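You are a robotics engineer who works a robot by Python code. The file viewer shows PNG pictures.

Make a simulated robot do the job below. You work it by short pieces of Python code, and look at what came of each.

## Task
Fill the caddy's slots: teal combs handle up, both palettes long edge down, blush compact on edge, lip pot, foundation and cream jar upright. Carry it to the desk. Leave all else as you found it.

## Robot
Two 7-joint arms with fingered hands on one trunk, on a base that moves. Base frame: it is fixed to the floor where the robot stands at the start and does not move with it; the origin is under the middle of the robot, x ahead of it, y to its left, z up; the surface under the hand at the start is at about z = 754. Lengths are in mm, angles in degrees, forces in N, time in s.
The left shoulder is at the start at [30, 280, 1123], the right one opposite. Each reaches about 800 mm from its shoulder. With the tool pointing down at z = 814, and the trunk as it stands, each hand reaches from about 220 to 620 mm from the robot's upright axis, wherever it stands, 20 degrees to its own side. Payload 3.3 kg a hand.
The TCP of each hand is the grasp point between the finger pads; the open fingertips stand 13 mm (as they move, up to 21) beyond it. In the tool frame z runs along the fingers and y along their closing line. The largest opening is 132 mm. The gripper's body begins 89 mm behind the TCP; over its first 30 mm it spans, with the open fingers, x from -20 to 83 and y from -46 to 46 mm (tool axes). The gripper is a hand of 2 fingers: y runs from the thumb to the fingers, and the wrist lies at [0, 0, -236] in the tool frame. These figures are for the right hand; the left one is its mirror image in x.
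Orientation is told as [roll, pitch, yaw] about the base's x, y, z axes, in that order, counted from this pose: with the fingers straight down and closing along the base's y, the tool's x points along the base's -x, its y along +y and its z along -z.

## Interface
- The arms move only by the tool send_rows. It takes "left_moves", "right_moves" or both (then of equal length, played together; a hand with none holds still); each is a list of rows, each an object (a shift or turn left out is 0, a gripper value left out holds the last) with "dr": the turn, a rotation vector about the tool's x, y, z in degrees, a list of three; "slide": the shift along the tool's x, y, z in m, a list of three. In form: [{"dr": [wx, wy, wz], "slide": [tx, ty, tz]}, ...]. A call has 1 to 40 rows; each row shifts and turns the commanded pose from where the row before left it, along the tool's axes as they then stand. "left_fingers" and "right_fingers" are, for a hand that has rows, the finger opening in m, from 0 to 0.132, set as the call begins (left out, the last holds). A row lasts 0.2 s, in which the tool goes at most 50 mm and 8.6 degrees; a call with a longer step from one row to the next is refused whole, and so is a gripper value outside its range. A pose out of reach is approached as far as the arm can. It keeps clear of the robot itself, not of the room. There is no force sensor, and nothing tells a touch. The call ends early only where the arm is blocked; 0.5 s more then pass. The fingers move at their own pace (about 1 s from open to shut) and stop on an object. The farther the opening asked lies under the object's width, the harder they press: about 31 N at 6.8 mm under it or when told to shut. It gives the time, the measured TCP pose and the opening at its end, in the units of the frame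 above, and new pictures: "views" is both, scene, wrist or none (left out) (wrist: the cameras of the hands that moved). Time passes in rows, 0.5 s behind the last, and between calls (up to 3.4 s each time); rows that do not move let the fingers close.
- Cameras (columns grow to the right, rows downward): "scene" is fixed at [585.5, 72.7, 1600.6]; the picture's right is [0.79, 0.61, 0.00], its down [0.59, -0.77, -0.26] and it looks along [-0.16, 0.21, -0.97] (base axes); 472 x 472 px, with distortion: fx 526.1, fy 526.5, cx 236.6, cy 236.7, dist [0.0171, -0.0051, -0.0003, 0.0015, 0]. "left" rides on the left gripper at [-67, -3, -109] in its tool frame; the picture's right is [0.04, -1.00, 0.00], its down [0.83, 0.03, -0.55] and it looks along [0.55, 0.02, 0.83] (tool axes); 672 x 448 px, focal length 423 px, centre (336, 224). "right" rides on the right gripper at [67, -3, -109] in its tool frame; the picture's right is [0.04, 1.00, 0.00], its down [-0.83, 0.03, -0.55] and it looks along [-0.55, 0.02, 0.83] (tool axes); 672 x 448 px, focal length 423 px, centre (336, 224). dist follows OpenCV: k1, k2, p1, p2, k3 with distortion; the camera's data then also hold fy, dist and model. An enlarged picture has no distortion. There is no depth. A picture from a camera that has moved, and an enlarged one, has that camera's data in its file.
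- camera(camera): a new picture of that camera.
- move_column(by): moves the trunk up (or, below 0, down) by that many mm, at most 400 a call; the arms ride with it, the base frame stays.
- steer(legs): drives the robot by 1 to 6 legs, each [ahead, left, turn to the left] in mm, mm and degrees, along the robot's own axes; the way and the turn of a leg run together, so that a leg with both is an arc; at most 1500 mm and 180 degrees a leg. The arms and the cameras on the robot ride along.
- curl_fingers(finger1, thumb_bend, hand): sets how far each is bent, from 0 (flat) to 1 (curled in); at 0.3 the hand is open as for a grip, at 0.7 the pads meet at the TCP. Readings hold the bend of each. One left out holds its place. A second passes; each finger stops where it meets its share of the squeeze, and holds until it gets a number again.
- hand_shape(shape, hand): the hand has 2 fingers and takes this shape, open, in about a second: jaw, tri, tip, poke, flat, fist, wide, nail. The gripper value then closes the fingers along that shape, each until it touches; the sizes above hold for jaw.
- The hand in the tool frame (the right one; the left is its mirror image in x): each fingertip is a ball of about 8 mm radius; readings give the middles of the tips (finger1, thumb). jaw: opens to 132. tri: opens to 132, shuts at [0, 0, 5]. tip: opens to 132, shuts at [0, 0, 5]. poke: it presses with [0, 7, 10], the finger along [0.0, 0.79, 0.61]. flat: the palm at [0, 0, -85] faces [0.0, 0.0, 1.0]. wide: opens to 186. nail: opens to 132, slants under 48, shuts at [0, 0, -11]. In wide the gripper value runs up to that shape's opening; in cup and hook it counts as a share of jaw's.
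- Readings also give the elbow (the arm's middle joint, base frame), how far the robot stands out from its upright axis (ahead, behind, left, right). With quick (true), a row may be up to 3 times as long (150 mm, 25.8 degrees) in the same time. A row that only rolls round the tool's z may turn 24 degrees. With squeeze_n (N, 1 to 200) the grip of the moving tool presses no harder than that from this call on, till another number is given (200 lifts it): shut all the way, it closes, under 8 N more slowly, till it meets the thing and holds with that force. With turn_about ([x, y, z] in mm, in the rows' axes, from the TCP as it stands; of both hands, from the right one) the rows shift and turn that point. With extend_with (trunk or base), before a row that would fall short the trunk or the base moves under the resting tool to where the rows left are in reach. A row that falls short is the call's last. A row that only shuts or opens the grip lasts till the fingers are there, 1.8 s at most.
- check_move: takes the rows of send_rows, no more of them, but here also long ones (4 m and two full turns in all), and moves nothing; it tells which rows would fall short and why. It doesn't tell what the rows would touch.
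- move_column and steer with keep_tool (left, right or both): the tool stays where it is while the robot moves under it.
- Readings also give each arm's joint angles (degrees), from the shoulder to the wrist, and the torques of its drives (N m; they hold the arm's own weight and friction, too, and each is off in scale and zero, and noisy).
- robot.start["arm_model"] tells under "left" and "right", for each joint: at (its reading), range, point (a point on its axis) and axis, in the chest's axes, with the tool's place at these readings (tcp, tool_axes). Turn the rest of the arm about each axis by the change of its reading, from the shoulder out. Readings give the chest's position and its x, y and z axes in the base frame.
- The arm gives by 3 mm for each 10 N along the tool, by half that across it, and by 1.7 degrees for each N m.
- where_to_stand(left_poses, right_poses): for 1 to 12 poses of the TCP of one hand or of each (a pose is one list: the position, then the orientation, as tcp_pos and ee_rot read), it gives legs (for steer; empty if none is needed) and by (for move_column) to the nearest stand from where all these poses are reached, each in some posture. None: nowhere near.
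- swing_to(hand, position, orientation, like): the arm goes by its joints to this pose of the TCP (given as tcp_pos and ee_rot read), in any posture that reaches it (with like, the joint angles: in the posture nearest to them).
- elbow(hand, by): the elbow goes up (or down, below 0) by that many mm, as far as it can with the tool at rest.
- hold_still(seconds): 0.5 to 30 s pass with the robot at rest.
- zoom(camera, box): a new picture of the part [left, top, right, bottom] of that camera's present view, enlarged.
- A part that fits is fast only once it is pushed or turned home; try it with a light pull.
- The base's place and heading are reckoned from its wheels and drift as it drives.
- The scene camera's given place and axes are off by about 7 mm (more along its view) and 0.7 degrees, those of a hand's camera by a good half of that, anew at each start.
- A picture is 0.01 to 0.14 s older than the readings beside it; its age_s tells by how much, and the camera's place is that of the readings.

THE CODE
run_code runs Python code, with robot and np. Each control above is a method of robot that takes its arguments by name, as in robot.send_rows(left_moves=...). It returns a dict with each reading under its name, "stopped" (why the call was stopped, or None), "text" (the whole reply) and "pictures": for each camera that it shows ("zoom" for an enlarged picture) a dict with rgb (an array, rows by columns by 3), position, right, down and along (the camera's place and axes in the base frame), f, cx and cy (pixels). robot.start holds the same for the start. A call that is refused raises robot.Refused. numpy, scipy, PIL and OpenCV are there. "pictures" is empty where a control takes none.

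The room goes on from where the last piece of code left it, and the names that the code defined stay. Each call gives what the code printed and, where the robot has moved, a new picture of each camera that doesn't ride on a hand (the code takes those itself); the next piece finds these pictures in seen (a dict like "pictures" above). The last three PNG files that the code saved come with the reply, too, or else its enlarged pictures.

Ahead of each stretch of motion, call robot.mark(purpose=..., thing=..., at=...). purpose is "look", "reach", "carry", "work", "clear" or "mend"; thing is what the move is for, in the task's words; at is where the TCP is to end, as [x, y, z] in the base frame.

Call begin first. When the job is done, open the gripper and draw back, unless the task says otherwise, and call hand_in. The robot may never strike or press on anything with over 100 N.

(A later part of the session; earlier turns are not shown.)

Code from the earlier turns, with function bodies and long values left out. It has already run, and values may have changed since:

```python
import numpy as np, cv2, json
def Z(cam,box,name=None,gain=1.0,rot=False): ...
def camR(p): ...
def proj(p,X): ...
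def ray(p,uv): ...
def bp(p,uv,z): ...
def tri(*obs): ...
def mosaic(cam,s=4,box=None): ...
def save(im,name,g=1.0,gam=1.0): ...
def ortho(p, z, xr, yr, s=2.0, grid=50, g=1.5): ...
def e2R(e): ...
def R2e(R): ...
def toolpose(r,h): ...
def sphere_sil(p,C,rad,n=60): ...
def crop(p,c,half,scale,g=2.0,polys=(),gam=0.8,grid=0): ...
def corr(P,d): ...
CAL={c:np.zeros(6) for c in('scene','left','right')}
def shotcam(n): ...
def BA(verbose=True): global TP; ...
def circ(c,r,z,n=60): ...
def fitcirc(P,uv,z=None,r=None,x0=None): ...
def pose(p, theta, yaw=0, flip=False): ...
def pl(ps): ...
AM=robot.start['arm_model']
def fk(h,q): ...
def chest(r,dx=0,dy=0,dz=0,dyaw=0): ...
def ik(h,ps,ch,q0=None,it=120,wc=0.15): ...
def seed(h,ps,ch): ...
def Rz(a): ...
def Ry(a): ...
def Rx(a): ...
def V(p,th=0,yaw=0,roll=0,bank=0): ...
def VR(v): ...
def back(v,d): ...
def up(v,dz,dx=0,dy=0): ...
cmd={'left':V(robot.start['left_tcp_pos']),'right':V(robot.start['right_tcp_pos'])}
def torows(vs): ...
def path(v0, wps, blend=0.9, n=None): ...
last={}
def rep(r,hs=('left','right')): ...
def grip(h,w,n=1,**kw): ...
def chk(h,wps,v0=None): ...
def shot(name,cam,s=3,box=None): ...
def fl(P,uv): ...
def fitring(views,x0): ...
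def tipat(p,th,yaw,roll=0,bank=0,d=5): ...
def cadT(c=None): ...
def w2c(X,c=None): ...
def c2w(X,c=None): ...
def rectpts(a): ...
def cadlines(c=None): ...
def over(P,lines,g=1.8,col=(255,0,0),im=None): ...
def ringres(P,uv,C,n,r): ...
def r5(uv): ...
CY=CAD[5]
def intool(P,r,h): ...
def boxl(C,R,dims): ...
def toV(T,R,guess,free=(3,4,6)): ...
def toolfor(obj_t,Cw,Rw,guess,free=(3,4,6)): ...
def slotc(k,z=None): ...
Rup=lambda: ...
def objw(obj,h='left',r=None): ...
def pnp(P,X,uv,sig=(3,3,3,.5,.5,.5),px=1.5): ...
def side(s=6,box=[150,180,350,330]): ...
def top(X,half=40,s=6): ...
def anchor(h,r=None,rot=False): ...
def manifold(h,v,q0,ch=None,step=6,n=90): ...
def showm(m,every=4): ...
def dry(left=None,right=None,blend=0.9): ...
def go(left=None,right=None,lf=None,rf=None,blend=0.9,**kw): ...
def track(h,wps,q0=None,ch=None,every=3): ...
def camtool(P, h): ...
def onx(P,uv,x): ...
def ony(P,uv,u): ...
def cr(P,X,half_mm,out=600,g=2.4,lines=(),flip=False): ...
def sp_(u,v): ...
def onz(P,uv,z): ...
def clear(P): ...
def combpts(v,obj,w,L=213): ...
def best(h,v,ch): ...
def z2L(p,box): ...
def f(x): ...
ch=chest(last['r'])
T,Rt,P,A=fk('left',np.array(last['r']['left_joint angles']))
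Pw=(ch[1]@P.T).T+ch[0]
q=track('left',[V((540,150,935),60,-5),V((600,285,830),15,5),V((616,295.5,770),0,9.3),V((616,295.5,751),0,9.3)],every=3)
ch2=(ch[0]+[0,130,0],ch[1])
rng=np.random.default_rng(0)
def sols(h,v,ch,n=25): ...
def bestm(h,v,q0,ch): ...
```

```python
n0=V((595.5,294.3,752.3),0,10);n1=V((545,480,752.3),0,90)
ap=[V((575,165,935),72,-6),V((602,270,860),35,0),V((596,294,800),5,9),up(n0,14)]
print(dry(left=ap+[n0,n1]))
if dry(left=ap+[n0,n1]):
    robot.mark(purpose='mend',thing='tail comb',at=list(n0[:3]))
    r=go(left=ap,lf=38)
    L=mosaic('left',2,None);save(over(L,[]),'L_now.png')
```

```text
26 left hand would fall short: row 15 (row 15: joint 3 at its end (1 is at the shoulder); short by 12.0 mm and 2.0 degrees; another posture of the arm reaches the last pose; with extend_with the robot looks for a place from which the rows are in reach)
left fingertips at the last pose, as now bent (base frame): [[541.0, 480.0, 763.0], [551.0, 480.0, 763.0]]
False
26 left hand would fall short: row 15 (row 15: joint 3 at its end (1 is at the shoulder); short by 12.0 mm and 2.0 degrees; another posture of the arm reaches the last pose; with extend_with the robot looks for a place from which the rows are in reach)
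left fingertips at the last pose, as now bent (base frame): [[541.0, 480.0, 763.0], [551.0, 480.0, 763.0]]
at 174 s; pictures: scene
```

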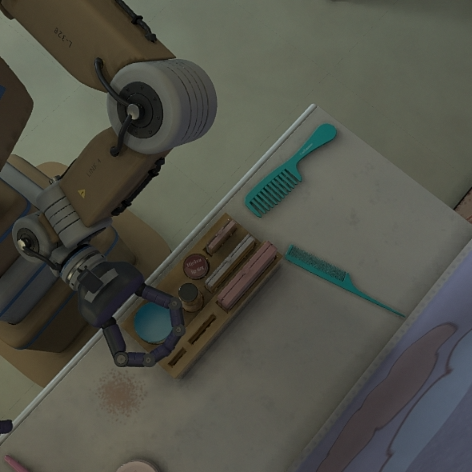

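```python
for th,d in[(0,45),(0,38),(6,55),(10,55),(6,45)]:
    p0=np.array([595.5,294.3,752.3])+(d-55)*np.array([np.cos(np.radians(10)),np.sin(np.radians(10)),0])
    n0=V(p0,th,10);n1=V((545,480+d-55,752.3),th,90)
    ap=[V((575,165,935),72,-6),V((602,270,860),35,0),V(p0+[0,0,48],th+5,9),up(n0,14)]
    print(th,d,dry(left=ap+[n0,n1]))
```

```text
0 45 True
0 38 True
6 55 True
10 55 True
6 45 True
at 174 s; pictures: scene
```

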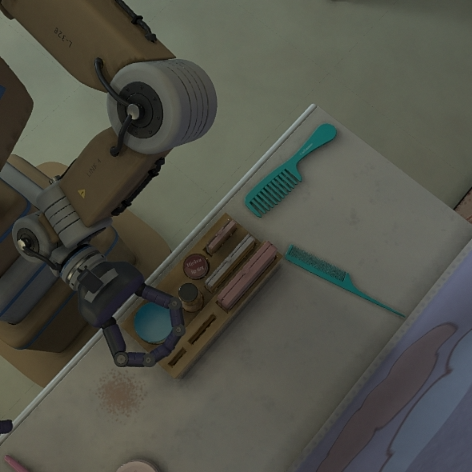

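```python
d=45;p0=np.array([595.5,294.3,752.3])+(d-55)*np.array([np.cos(np.radians(10)),np.sin(np.radians(10)),0])
n0=V(p0,0,10);n1=V((545,480+d-55,752.3),0,90)
ap=[V((575,165,935),72,-6),V((602,270,860),35,0),V(p0+[0,0,48],5,9),up(n0,14)]
robot.mark(purpose='mend',thing='tail comb',at=list(n0[:3]))
r=go(left=ap,lf=40)
tq0=np.array(r['left_joint torques'])
L=mosaic('left',2,None);save(over(L,[]),'L_now.png')
```

```text
rows 15
left t 177.8 tcp [587.1 292.3 762.2] err [ 1.4 -0.3 -4.1] rot err [-0.25  0.26  0.1 ] w 39.4 q [92.1, 2.2, -145.2, 23.9, -58.8, 48.4, -133.5] elb [361.0, 275.7, 1098.2]
at 178 s; pictures: scene, L_now.png
```

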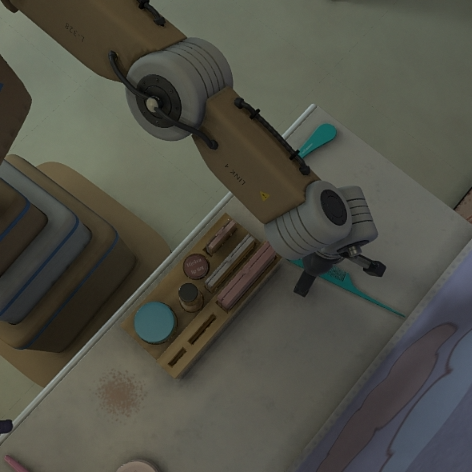

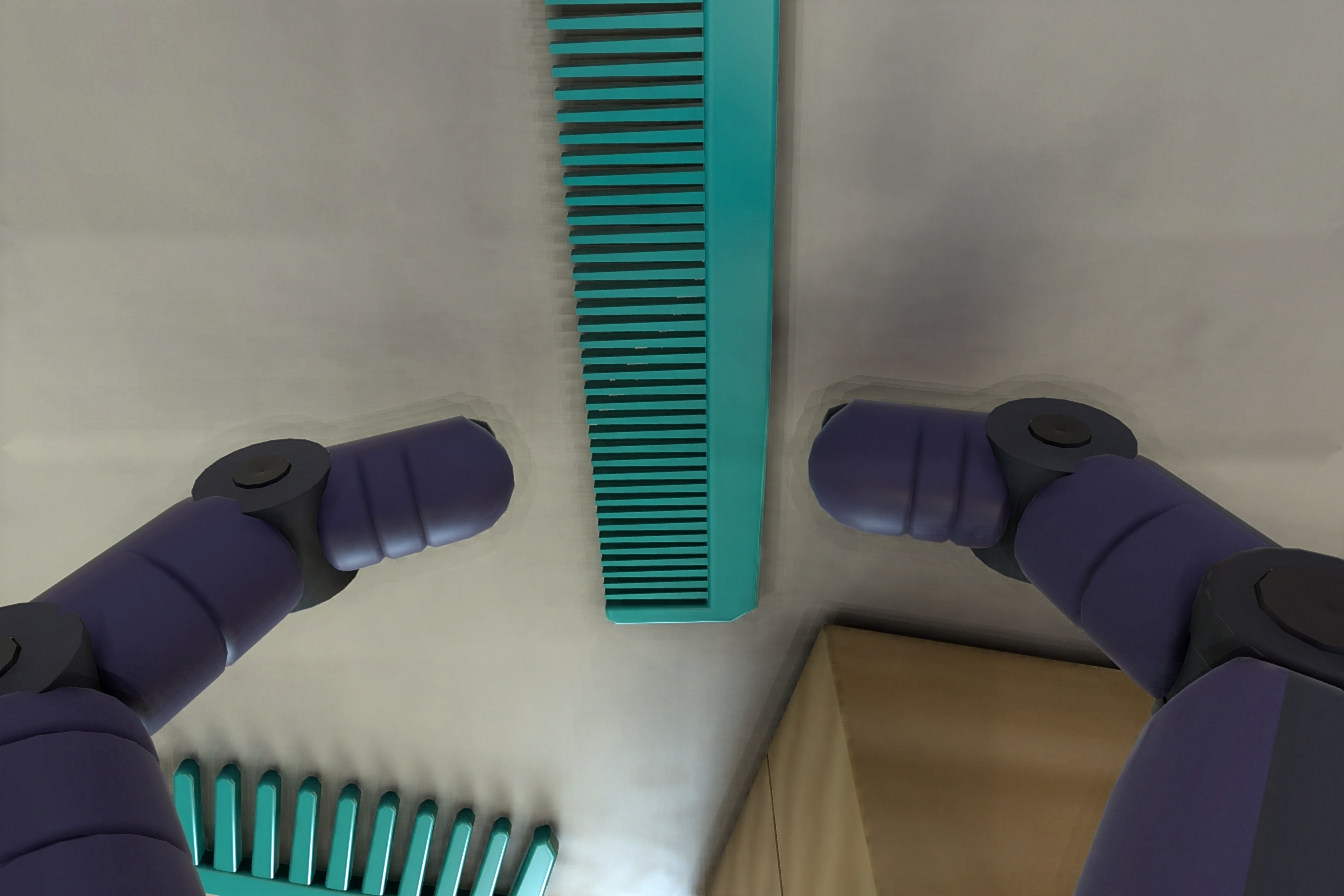

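```python
Lt=camtool(L,'left')
uv=np.array([[546,5],[779,5],[589,440],[768,440],[607,615],[740,619],[707,604]],float)
for z in (2,4,6,8):
    X=onz(Lt,uv,z);print(z,X[:,:2].round(1).tolist(),'w',(X[0,1]-X[1,1]).round(1),(X[2,1]-X[3,1]).round(1))
r=robot.camera(camera='left');print(r['left_tcp_pos'],r['chest position'],r['time_s'])
```

```text
2 [[-55.2, 10.3], [-54.1, -15.4], [2.1, 11.1], [3.2, -15.3], [37.7, 11.5], [39.6, -11.3], [35.9, -5.7]] w 25.7 26.4
4 [[-55.0, 10.6], [-53.9, -15.6], [3.4, 11.4], [4.5, -15.6], [39.7, 11.7], [41.6, -11.4], [37.8, -5.7]] w 26.2 26.9
6 [[-54.8, 10.9], [-53.7, -15.8], [4.6, 11.7], [5.8, -15.8], [41.6, 12.0], [43.6, -11.5], [39.7, -5.7]] w 26.7 27.4
8 [[-54.6, 11.1], [-53.5, -16.1], [5.9, 12.0], [7.1, -16.0], [43.6, 12.3], [45.6, -11.7], [41.6, -5.8]] w 27.2 27.9
Traceback (most recent call last):
  File "code111", line 5, in <module>
    r=robot.camera(camera='left');print(r['left_tcp_pos'],r['chest position'],r['time_s'])
                                        ~^^^^^^^^^^^^^^^^
KeyError: 'left_tcp_pos'
at 178 s; pictures: none, as the robot has not moved
```

```python
n0=V((586.0,290.8,752.5),0,10)
r=go(left=[(n0,5)])
print(np.array(r['left_joint torques'])-tq0,r['chest position'])
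L=mosaic('left',2,None);save(over(L,[]),'L_now.png')
```

```text
rows 5
left t 179.2 tcp [585.5 289.7 750.6] err [-0.5 -1.1 -1.9] rot err [-0.25  0.26  0.2 ] w 39.6 q [91.3, 2.3, -145.9, 25.2, -55.9, 47.7, -130.8] elb [360.4, 275.0, 1093.5]
[-1.07 -0.36 -0.09  0.32  0.07  0.15 -0.01] [53.6, -1.5, 1123.5]
at 179 s; pictures: scene, L_now.png
```

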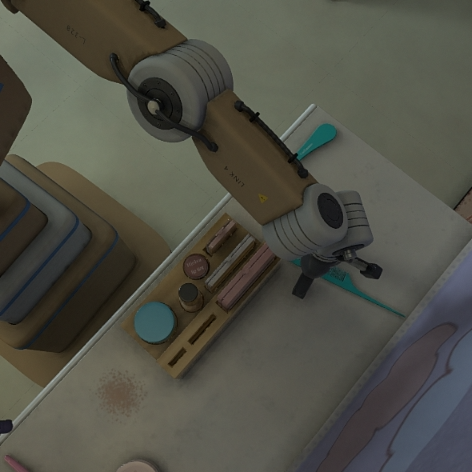

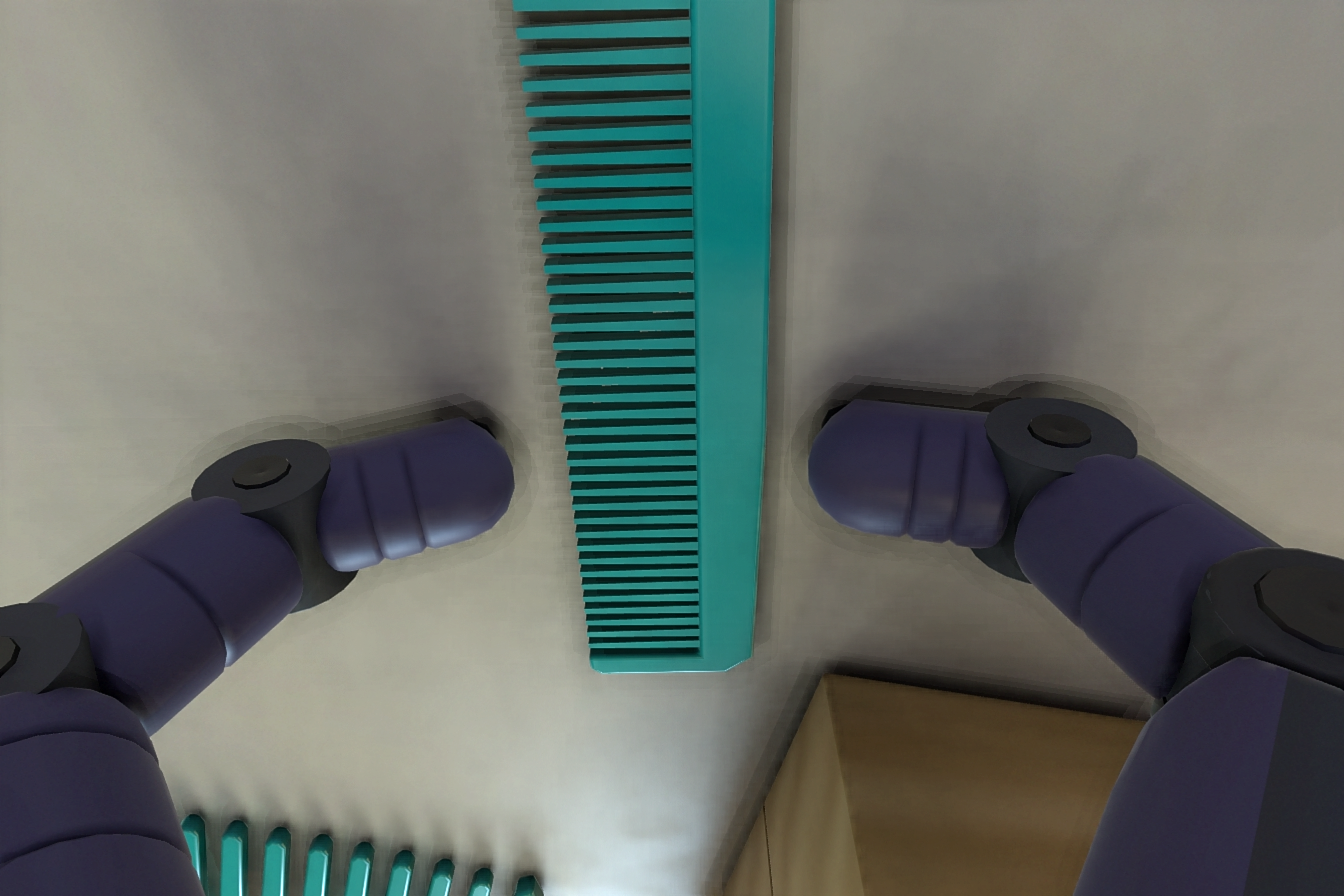

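```python
r=grip('left',0,n=3,squeeze_n=9)
n1=V((545,467,753.5),0,90)
mid=V((575,345,753.7),0,30)
robot.mark(purpose='carry',thing='tail comb',at=list(n1[:3]))
r=go(left=[(mid,18),(n1,18)])
print(r['left_fingertips'],r['left_joint torques'])
L=mosaic('left',2,None);save(over(L,[]),'L_now.png')
```

```text
left t 180.4 tcp [585.4 289.8 750.5] err [-0.6 -1.  -2. ] rot err [-0.25  0.26  0.1 ] w 22.5 q [91.3, 2.4, -145.9, 25.2, -56.0, 47.7, -130.8] elb [360.4, 275.0, 1093.5]
[[-0.6, 17.0, -11.7], [0.3, -20.7, -11.8]] [0.7, 0.51]
rows 13
left t 183.5 tcp [545.9 468.7 751.3] err [ 0.9  1.7 -2.2] rot err [-0.4  0.4  0.1] w 20.1 q [88.7, 21.2, -142.0, 18.4, -61.8, 48.0, -78.0] elb [344.9, 370.1, 1083.0]
[[0.1, 16.7, -11.3], [0.7, -21.2, -10.6]] [13.81, 0.33, 1.46, -2.94, 0.01, 0.01, -0.08]
at 184 s; pictures: scene, L_now.png
```

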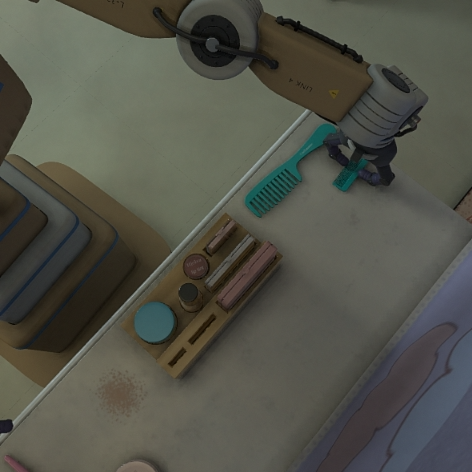

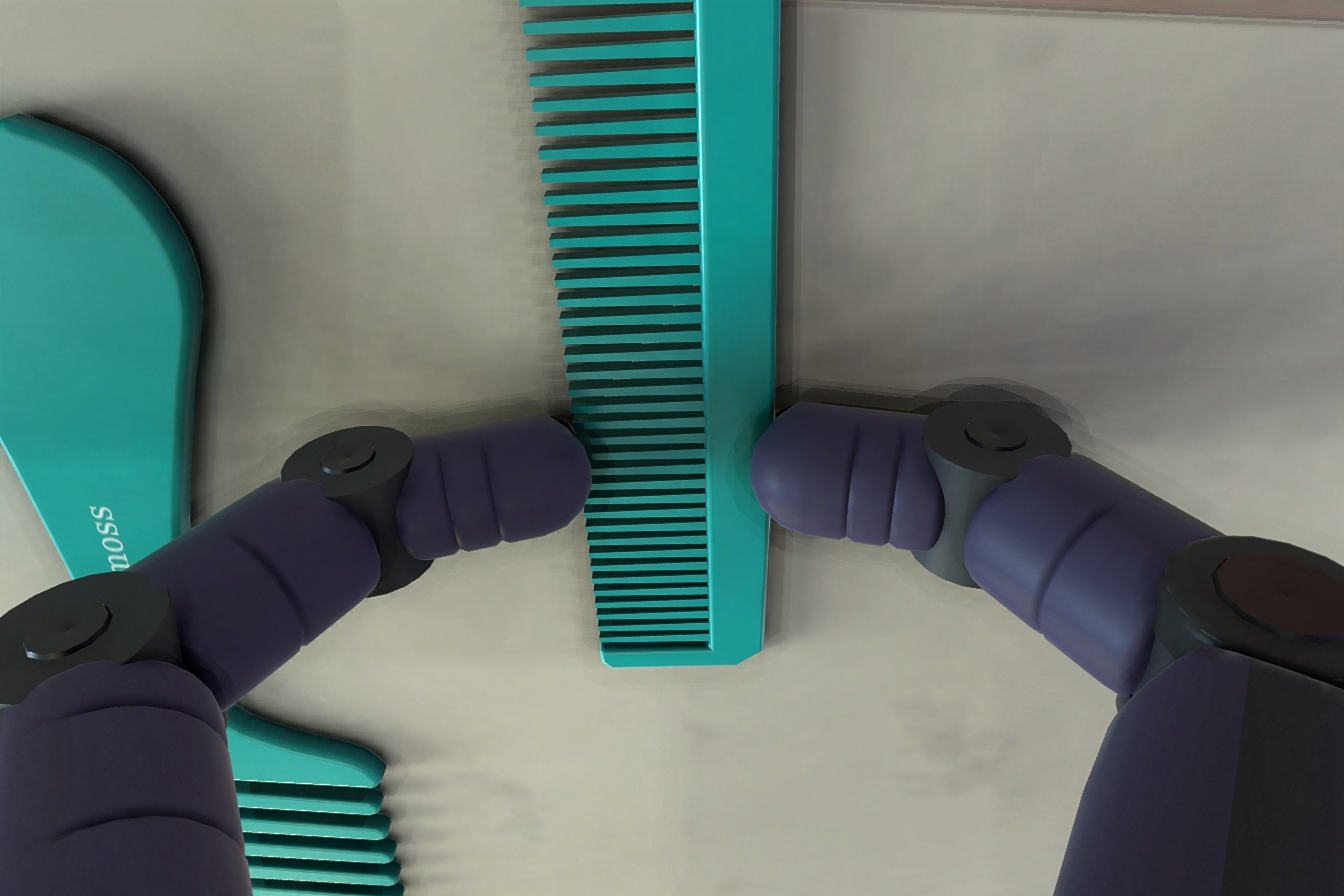

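```python
robot.mark(purpose='clear',thing='tail comb',at=[545,467,815])
r=grip('left',40,n=1)
r=go(left=[(up(n1,62),22)])
r=robot.hand_shape(shape='jaw',hand='left');last['r']=r;rep(r,['left'])
L=shot('edge1','left',2);save(over(L,[]),'L_now.png')
```

```text
left t 185.4 tcp [545.8 468.7 750.8] err [ 0.8  1.7 -2.7] rot err [-0.2  0.3 -0. ] w 37.3 q [88.6, 21.2, -141.7, 18.4, -62.0, 47.8, -78.3] elb [344.9, 370.1, 1083.0]
[[0.0, 27.1, -10.8], [0.7, -28.1, -10.5]] [0.62, 0.44]
rows 5
left t 187.0 tcp [546.8 470.  814.7] err [ 1.8  3.  -0.8] rot err [-0.2  0.3 -0. ] w 39.4 q [98.4, 23.6, -140.0, 25.5, -70.6, 45.0, -82.4] elb [345.0, 380.6, 1129.7]
left t 187.9 tcp [546.9 469.8 814.9] err [ 1.9  2.8 -0.6] rot err [-0.2  0.3 -0. ] w 124.3 q [98.4, 23.6, -139.9, 25.5, -70.6, 45.0, -82.4] elb [345.0, 380.6, 1129.7]
at 188 s; pictures: scene, L_now.png
```

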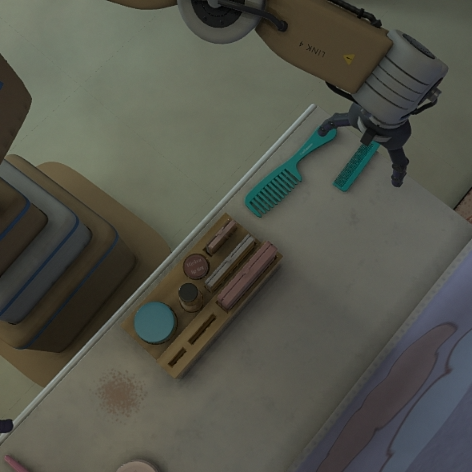

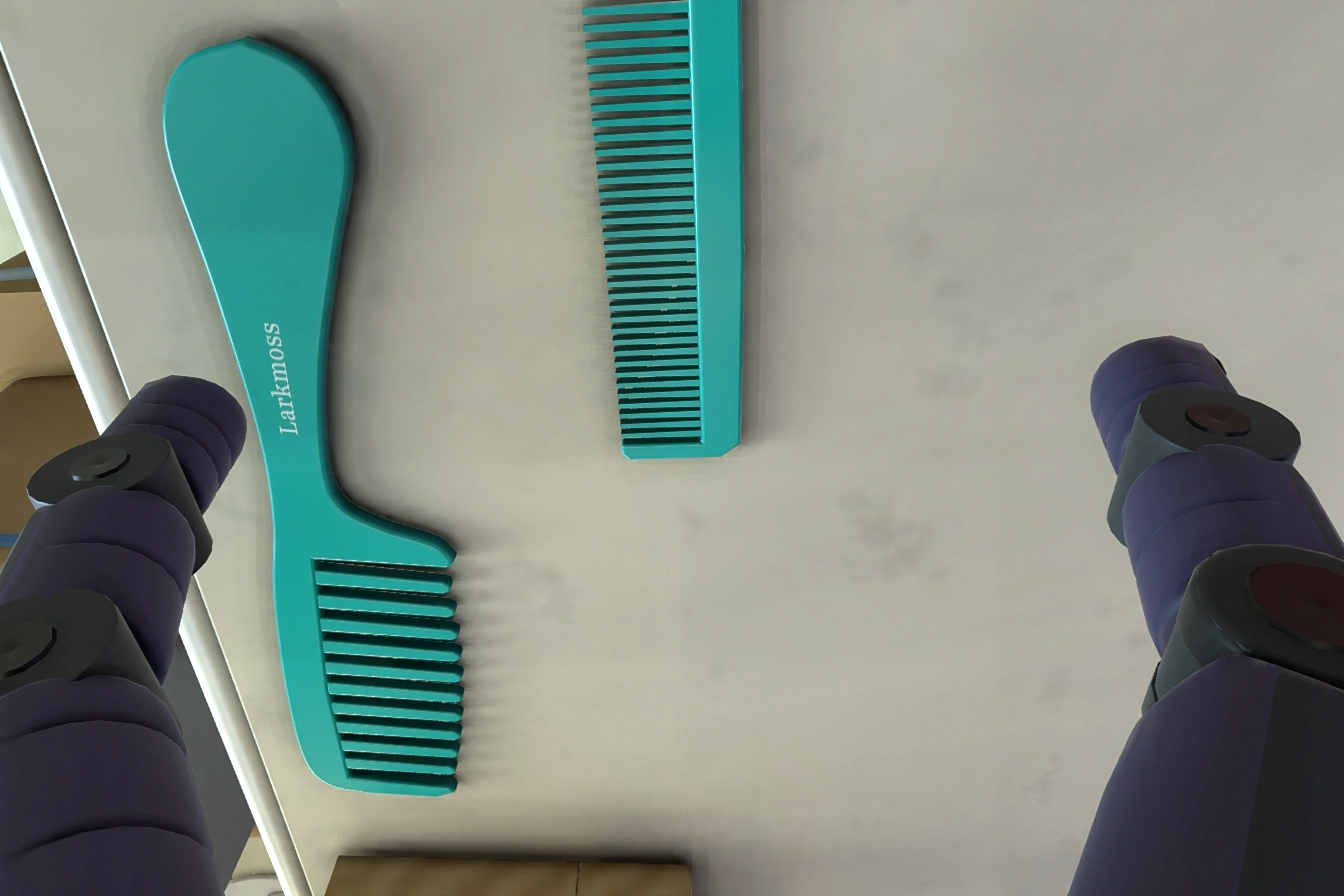

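```python
robot.mark(purpose='reach',thing='tail comb',at=[545,603,815])
r0=last['r']
r=robot.steer(legs=[[0,135,0]]);last['r']=r
print(r['text'])
```

```text
time_s: 189.7
left_tcp_pos: [544.9, 607.6, 813.8]
left_ee_rot: [0.3, 0.3, 90.2]
left_gripper_width: 131.6
left_shape: jaw
left_bend: [0.3, 0.3]
left_fingertips: [[0.3, 73.1, 5.4], [-0.2, -73.9, 5.3]]
left_joint angles: [98.4, 23.6, -140.0, 25.5, -70.6, 45.0, -82.4]
left_joint torques: [14.25, -0.3, 2.06, -2.93, -0.03, 0.17, -0.11]
left_elbow: [342.6, 515.8, 1131.5]
right_tcp_pos: [443.3, -29.9, 889.6]
right_ee_rot: [-0.2, -35.0, 78.1]
right_gripper_width: 78.2
right_shape: jaw
right_bend: [0.46, 0.47]
right_fingertips: [[-0.1, 47.3, 4.8], [-0.1, -48.0, 4.1]]
right_joint angles: [114.6, 50.3, -117.5, 115.4, -39.6, 14.9, -8.0]
right_joint torques: [10.39, -1.86, 3.79, -0.99, 0.75, 0.05, 0.02]
right_elbow: [260.9, -349.5, 1193.7]
trunk travel left (down, up): [-408.0, 353.0]
robot x, y, heading: [40.5, 139.2, 0.1]
stands out: [593.0, 296.0, 562.0, 559.0]
chest position: [51.8, 137.9, 1125.6]
chest axes: [[0.9986, 0.0019, -0.0533], [-0.002, 1.0, -0.0007], [0.0533, 0.0008, 0.9986]]
at 190 s; pictures: scene
```

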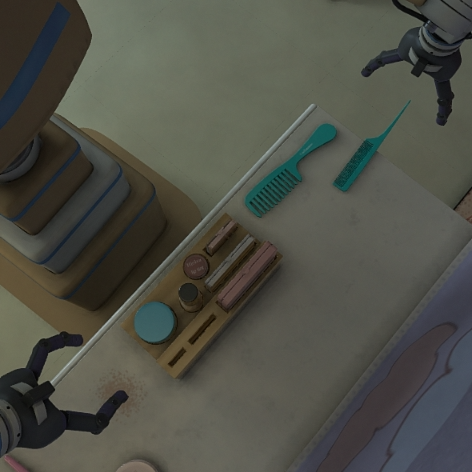

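```python
cmd['left']=V(r['left_tcp_pos'],0,90.1);cmd['right']=V(r['right_tcp_pos'],35,78.1)
L=shot('edge2','left',2);Rr=shot('r_after','right',2)
S=corr(mosaic('scene',4,[200,40,472,350]),CAL['scene'])
a=ortho(S,757.9,(420,640),(400,660),s=4,grid=20,g=1.6);b=ortho(L,757.9,(420,640),(400,660),s=4,grid=20,g=1.6)
save(np.hstack([a,b]),'ortho.png')
save(over(Rr,cadlines())[::-1,::-1],'R_now.png')
```

```text
at 190 s; pictures: R_now.png
```

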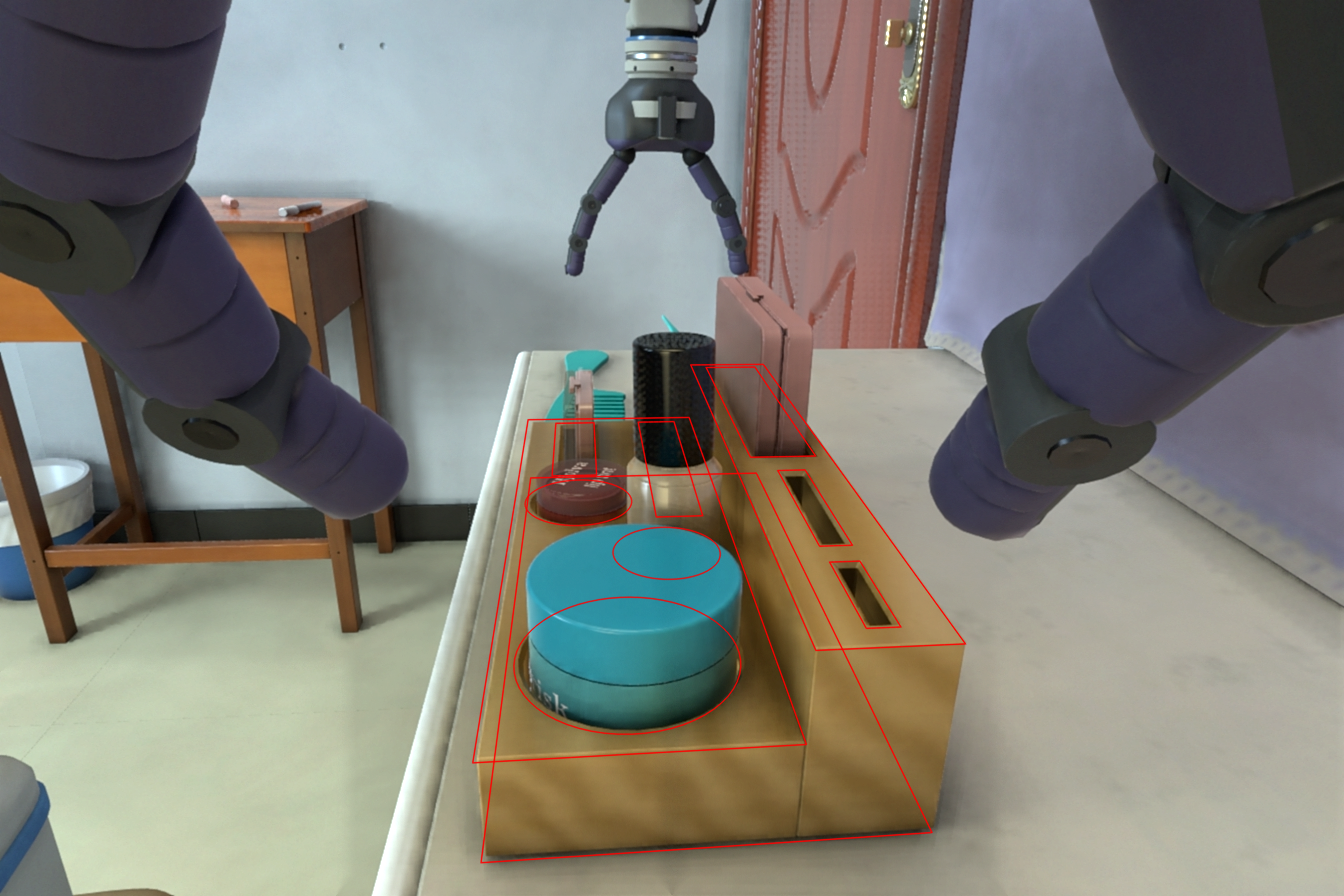

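View /workdir/runs/start0/ortho.png

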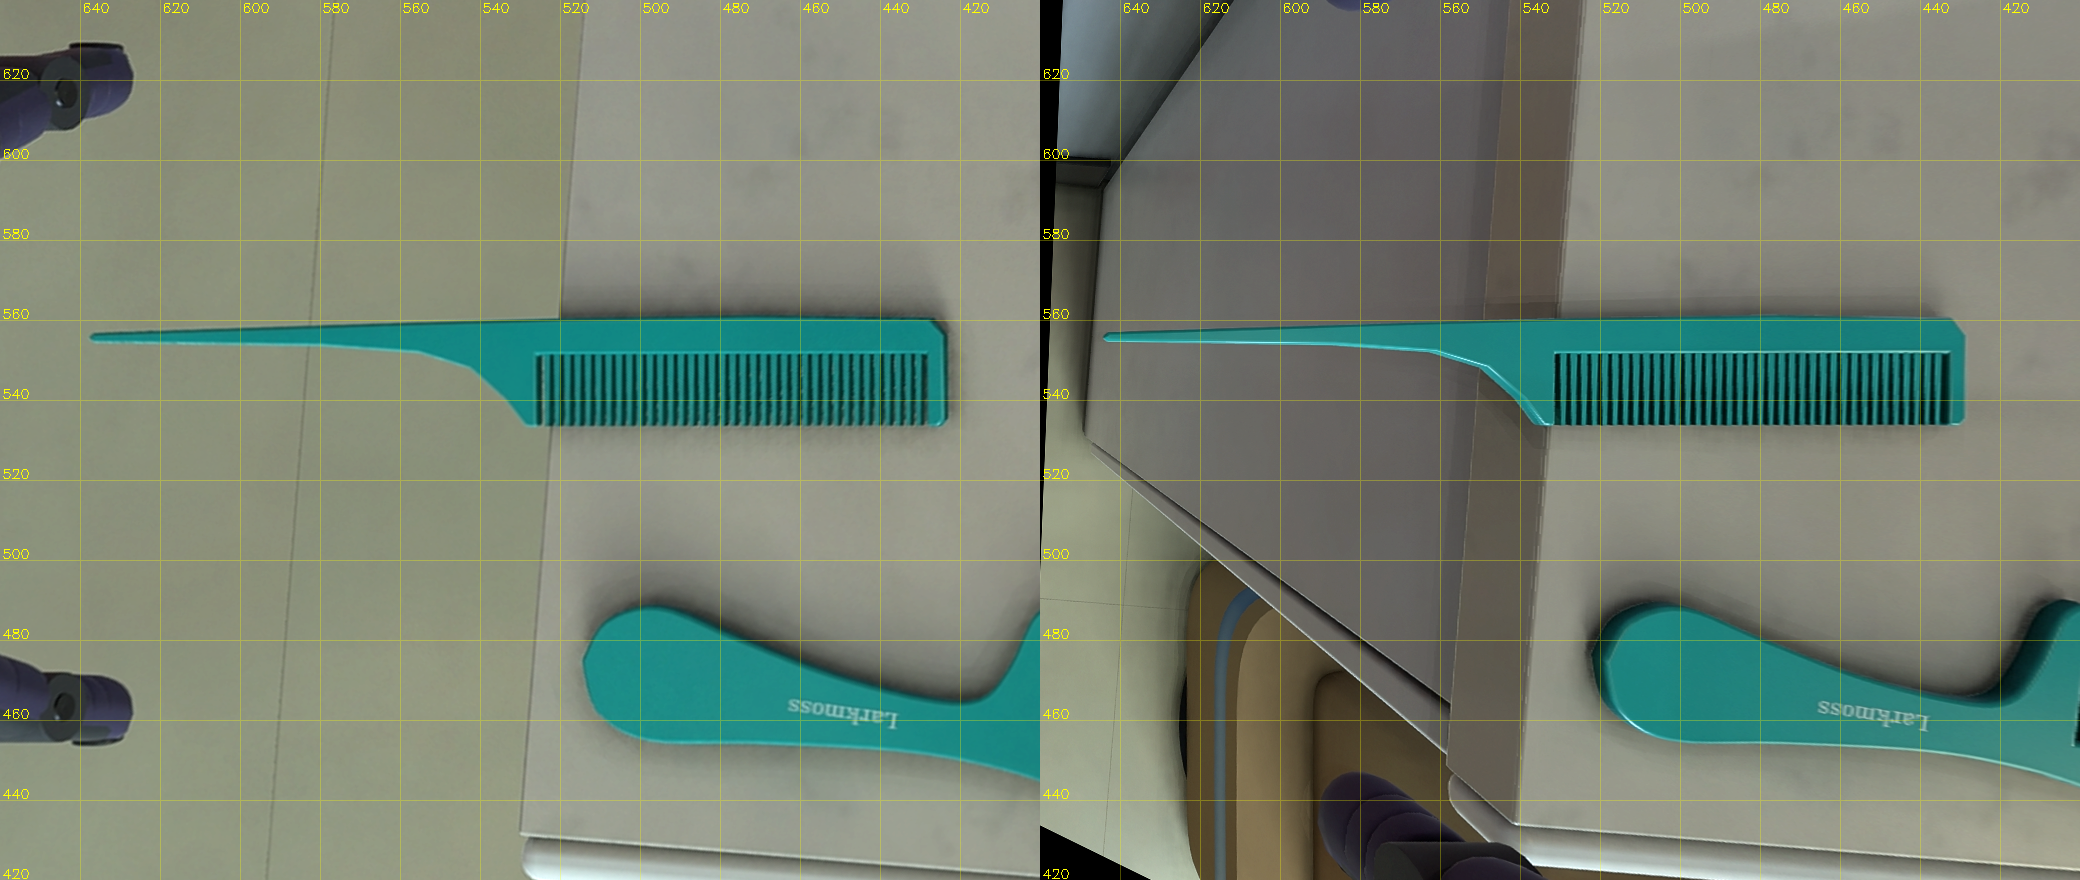

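```python
HD=-32
cmd['left']=V(last['r']['left_tcp_pos'],0,HD,HD-90.2)
pp=V((555.5,555,756.5),90,HD,-90)
pre=back(pp,50);print(pre)
Rw=np.array([[0,-1,0],[1,0,0],[0,0,1.]]).T
obj=(VR(pp).T@(np.array([547,429,756.5])-pp[:3]),VR(pp).T@Rw);print(obj)
tl=toolfor(obj,slotc('tail')+[0,3,12],Rup(),V((0,0,0),58,CY-90,0),(3,4,5));print(tl)
ap=[V((505,603,800),55,HD,-102),pre]
cw=[up(pp,30),V((560,470,880),85,-45,-65),V((565,300,985),72,-72,-25),V((535,140,1000),60,-90,-3),up(tl,25),tl]
keep=cmd['left'].copy();cmd['left']=pp
PP=path(pp,cw);print(len(PP),[clear(combpts(v,obj,27))[1] for v in PP]);print([round(combpts(v,obj,27)[:,2].min()-754.7) for v in PP])
cmd['left']=keep
print(dry(left=ap),dry(left=ap+[pp]),dry(left=ap+[pp]+cw+[up(tl,-65)]))
q=track('left',ap+[pp]+cw+[up(tl,-65)],every=3)
```

```text
[513.09759519 581.49596321 756.5         90.         -32.
 -90.           0.        ]
(array([ 1.11358374e+02, -3.79518178e-14,  5.95614185e+01]), array([[ 8.48048096e-01, -5.29919264e-01, -2.22044605e-16],
       [-3.05970218e-16, -7.06387908e-17, -1.00000000e+00],
       [ 5.29919264e-01,  8.48048096e-01, -2.22044605e-16]]))
[508.94266251  35.54859379 952.98802507  58.         -94.4985593
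   0.           0.        ]
22 [170, 169, 160, 141, 121, 104, 87, 72, 59, 46, 32, 18, 6, 6, 4, 5, 7, 7, 24, 36, 22, 12]
[2, 13, 33, 46, 56, 66, 73, 77, 82, 87, 94, 101, 109, 112, 113, 114, 116, 116, 110, 100, 83, 72]
True True True
0 [ 545.  608.  814.    0.  -32. -122.    0.] [  98.   23. -143.   25.  -68.   47.  -80.] 0.0 [ 343.  514. 1127.]
3 [ 534.  606.  810.   15.  -32. -117.    0.] [ 94.  53. -99.  61. -69.  11. -86.] 0.0 [ 264.  633. 1127.]
6 [ 518.  604.  804.   37.  -32. -109.    0.] [ 80.  76. -93.  85. -40.  12. -91.] 0.0 [ 164.  692. 1103.]
9 [ 506.  600.  794.   59.  -32. -101.    0.] [ 60.  82. -97.  86.   6.  23. -96.] 0.0 [ 124.  701. 1084.]
12 [511. 587. 767.  81. -32. -93.   0.] [ 33.  61. -91.  54.  55.  35. -86.] 0.0 [149. 657. 980.]
15 [555. 551. 781.  90. -33. -89.   0.] [ 34.  45. -87.  33.  63.  41. -80.] 0.0 [185. 601. 932.]
18 [559. 488. 860.  86. -42. -70.   0.] [  69.   61. -126.   73.   56.   25. -107.] 0.0 [ 206.  661. 1045.]
21 [562. 416. 913.  81. -54. -52.   0.] [  92.   62. -136.   87.   37.   28. -130.] 0.0 [ 223.  663. 1104.]
24 [564. 343. 958.  75. -65. -35.   0.] [ 106.   53. -139.   89.   26.   31. -144.] 0.0 [ 255.  639. 1149.]
27 [557. 257. 989.  69. -77. -19.   0.] [ 113.   40. -139.   86.   21.   35. -154.] 0.0 [ 296.  588. 1188.]
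30 [537. 151. 998.  61. -88.  -5.   0.] [ 115.   21. -137.   78.   18.   39. -161.] 0.0 [ 332.  505. 1214.]
33 [511.  44. 969.  58. -94.  -0.   0.] [ 111.    5. -134.   69.   16.   37. -163.] 0.0 [ 351.  420. 1197.]
36 [509.  36. 888.  58. -94.   0.   0.] [ 100.    1. -137.   63.   18.   34. -168.] 0.0 [ 359.  402. 1141.]
at 190 s; pictures: scene
```

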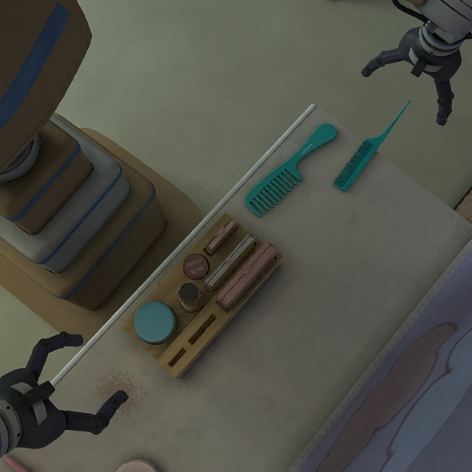

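```python
robot.mark(purpose='reach',thing='tail comb',at=list(pp[:3]))
r=go(left=ap,lf=36)
L=shot('edge3','left',2);save(over(L,[]),'L_now.png')
print(r['left_fingertips'])
```

```text
rows 15
left t 193.7 tcp [510.4 578.9 757.3] err [-2.7 -2.6  0.8] rot err [-0.12  0.19 -0.1 ] w 35.7 q [23.4, 41.8, -68.1, 25.6, 64.5, 55.3, -79.3] elb [160.1, 592.3, 909.2]
[[-0.6, 25.4, 5.4], [0.6, -26.5, 4.9]]
at 194 s; pictures: scene, L_now.png
```

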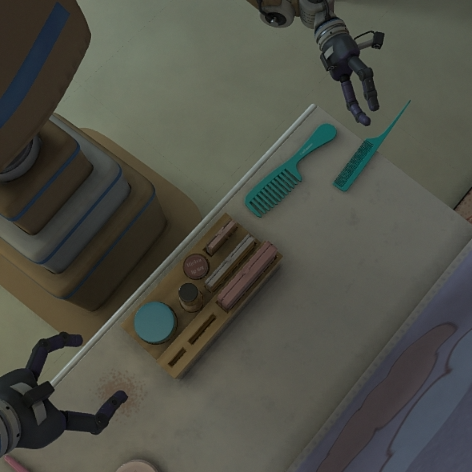

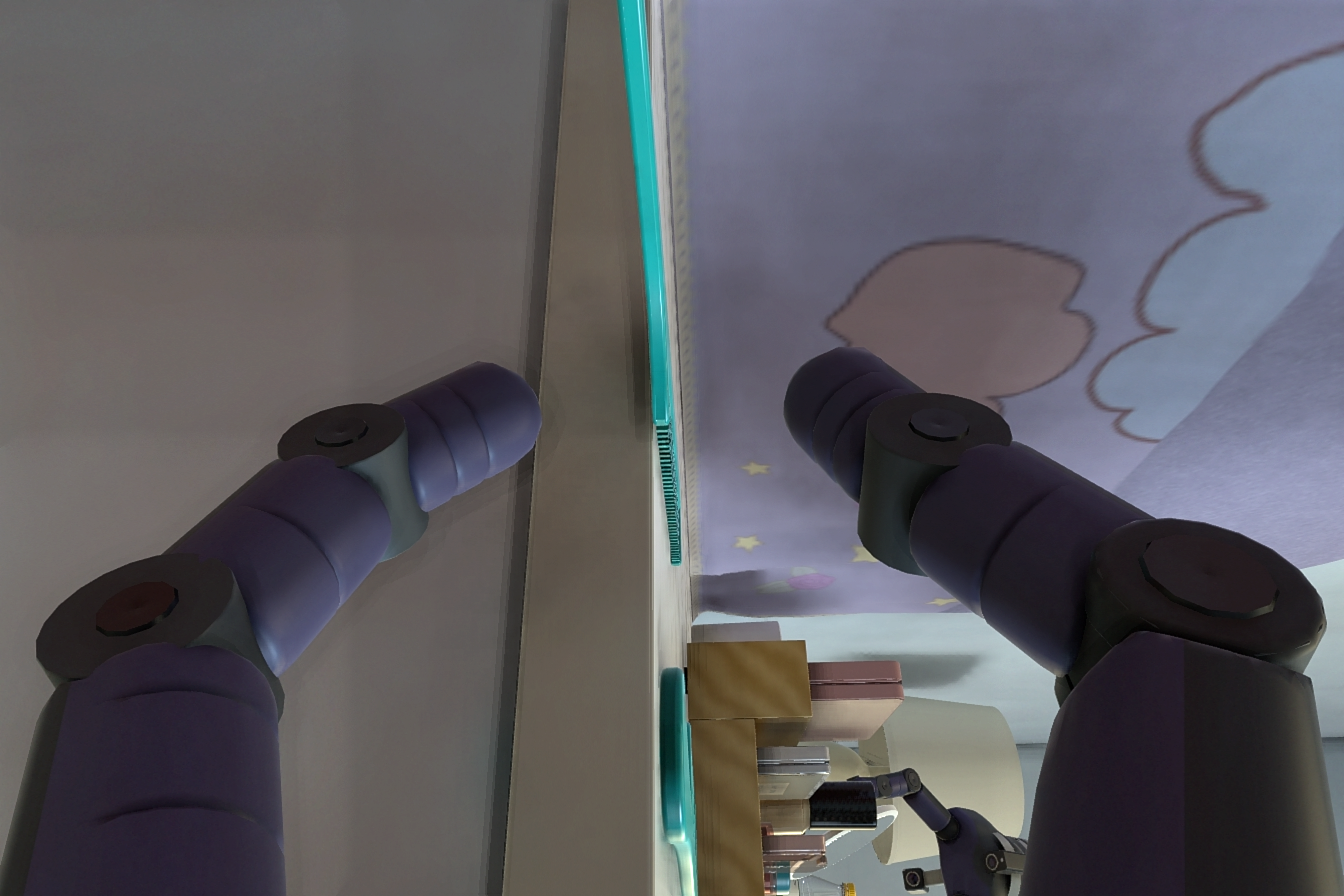

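```python
T,R=toolpose(last['r'],'left')
tips=T+np.array(last['r']['left_fingertips'])@R.T
ln=[np.array([[560,429,z],[560,530,z],[557,645,z],[554,645,z],[552,561,z],[548.5,548,z],[534,534,z],[534,429,z],[560,429,z]],float) for z in(754.7,757.9)]
Lz=shot('edge3z','left',6,[260,60,420,300]);save(over(Lz,ln),'L_z.png')
S=top(np.array([530,560,756.]),50,6)
ls=[np.array([[560,423.5,z],[560,525,z],[557,638,z],[554,638,z],[552,555.5,z],[548.5,542.5,z],[534,528.5,z],[534,423.5,z],[560,423.5,z]],float) for z in(757.9,)]
im=over(S,ls)
for t in tips:
    c=proj(S,t)[0];cv2.circle(im,(int(c[0]),int(c[1])),int(8*S['f']/((t-S['position'])@S['along'])),(0,255,0),1)
save(im,'S_now.png');print(tips)
```

```text
[[515.208602   576.48714397 731.88867433]
 [514.32037393 575.84163833 783.79334053]]
at 194 s; pictures: L_z.png, S_now.png
```

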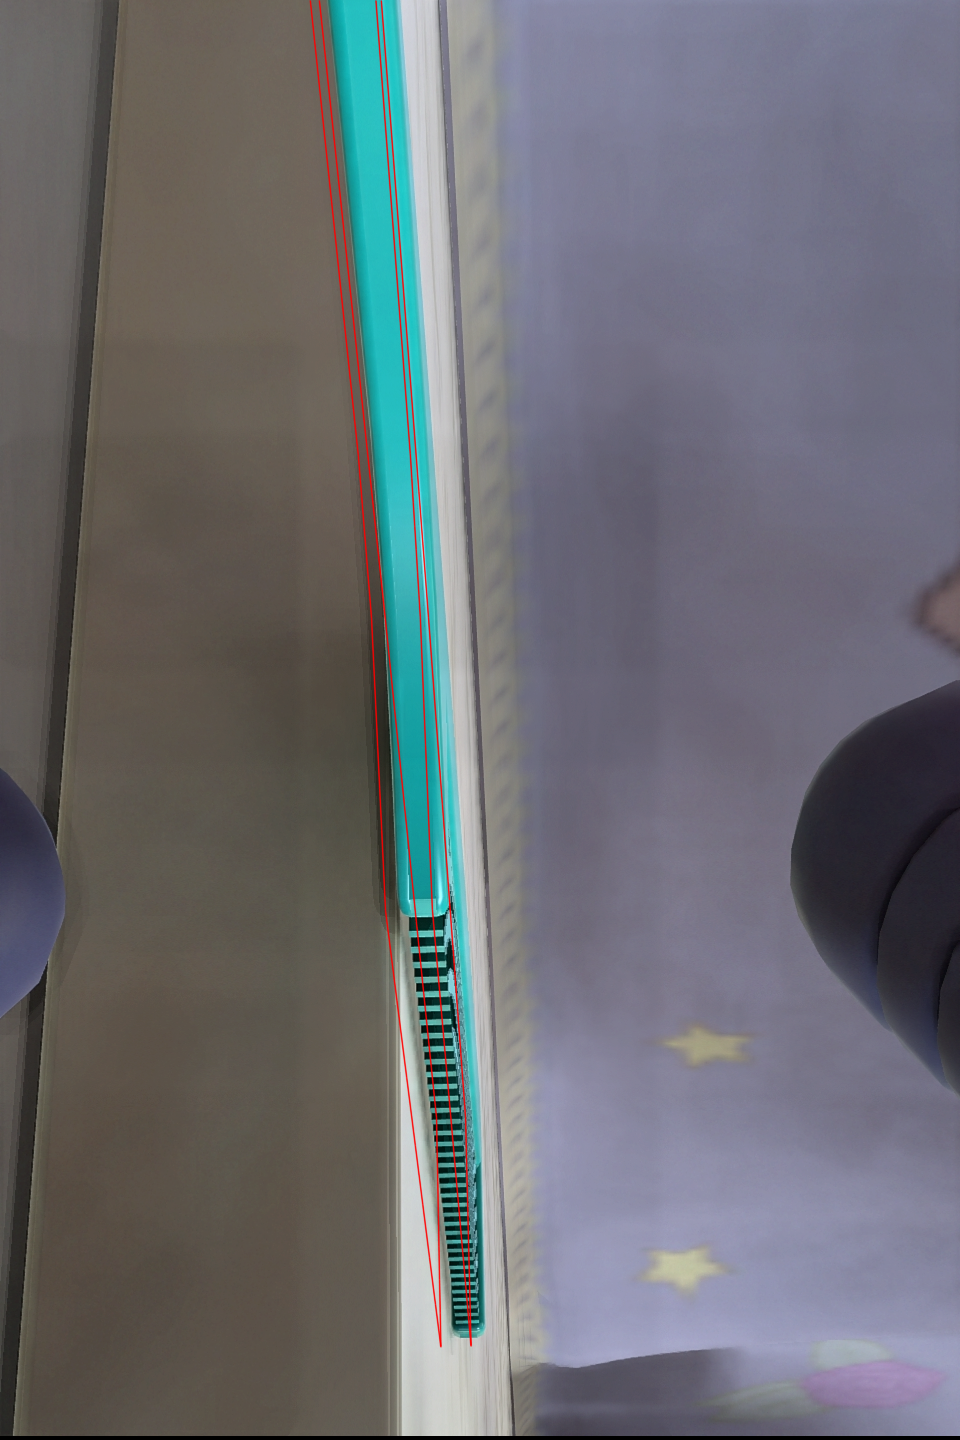

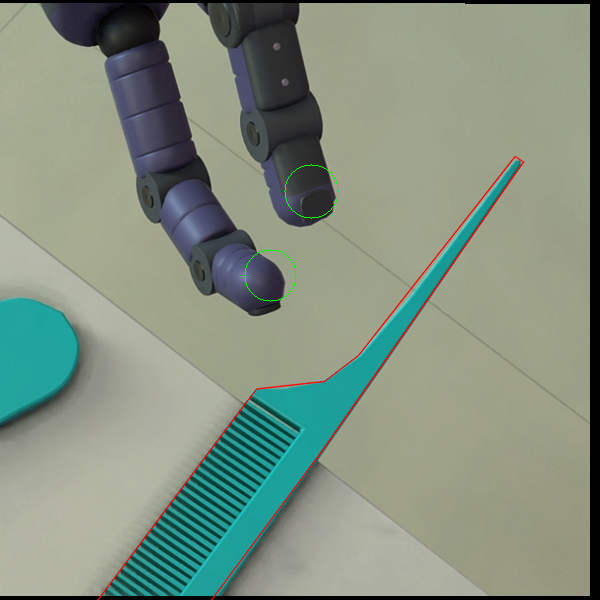

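```python
anchor('left')
pp=V((550.2,551.0,757.2),90,HD,-90)
r=go(left=[(pp,16)],lf=18)
print(r['left_fingertips'])
Lz=shot('edge4z','left',6,[250,130,430,290]);save(over(Lz,[]),'L_z.png')
T,R=toolpose(last['r'],'left')
S=top(np.array([545,550,756.]),36,6);im=over(S,[])
c=proj(S,T+5*R[:,2]+[0,-4.5,0])[0];cv2.drawMarker(im,(int(c[0]),int(c[1])),(255,0,0),cv2.MARKER_CROSS,12,1)
save(cv2.resize(im,None,fx=2,fy=2,interpolation=cv2.INTER_CUBIC),'S_now.png')
```

```text
rows 5
left t 195.9 tcp [550.6 551.9 758. ] err [0.4 0.9 0.8] rot err [-0.12  0.19 -0.1 ] w 18.3 q [29.7, 37.8, -73.3, 23.0, 60.2, 51.9, -81.6] elb [186.8, 577.0, 908.2]
[[-0.3, 16.1, 5.0], [0.1, -17.7, 4.6]]
at 196 s; pictures: scene, L_z.png, S_now.png
```

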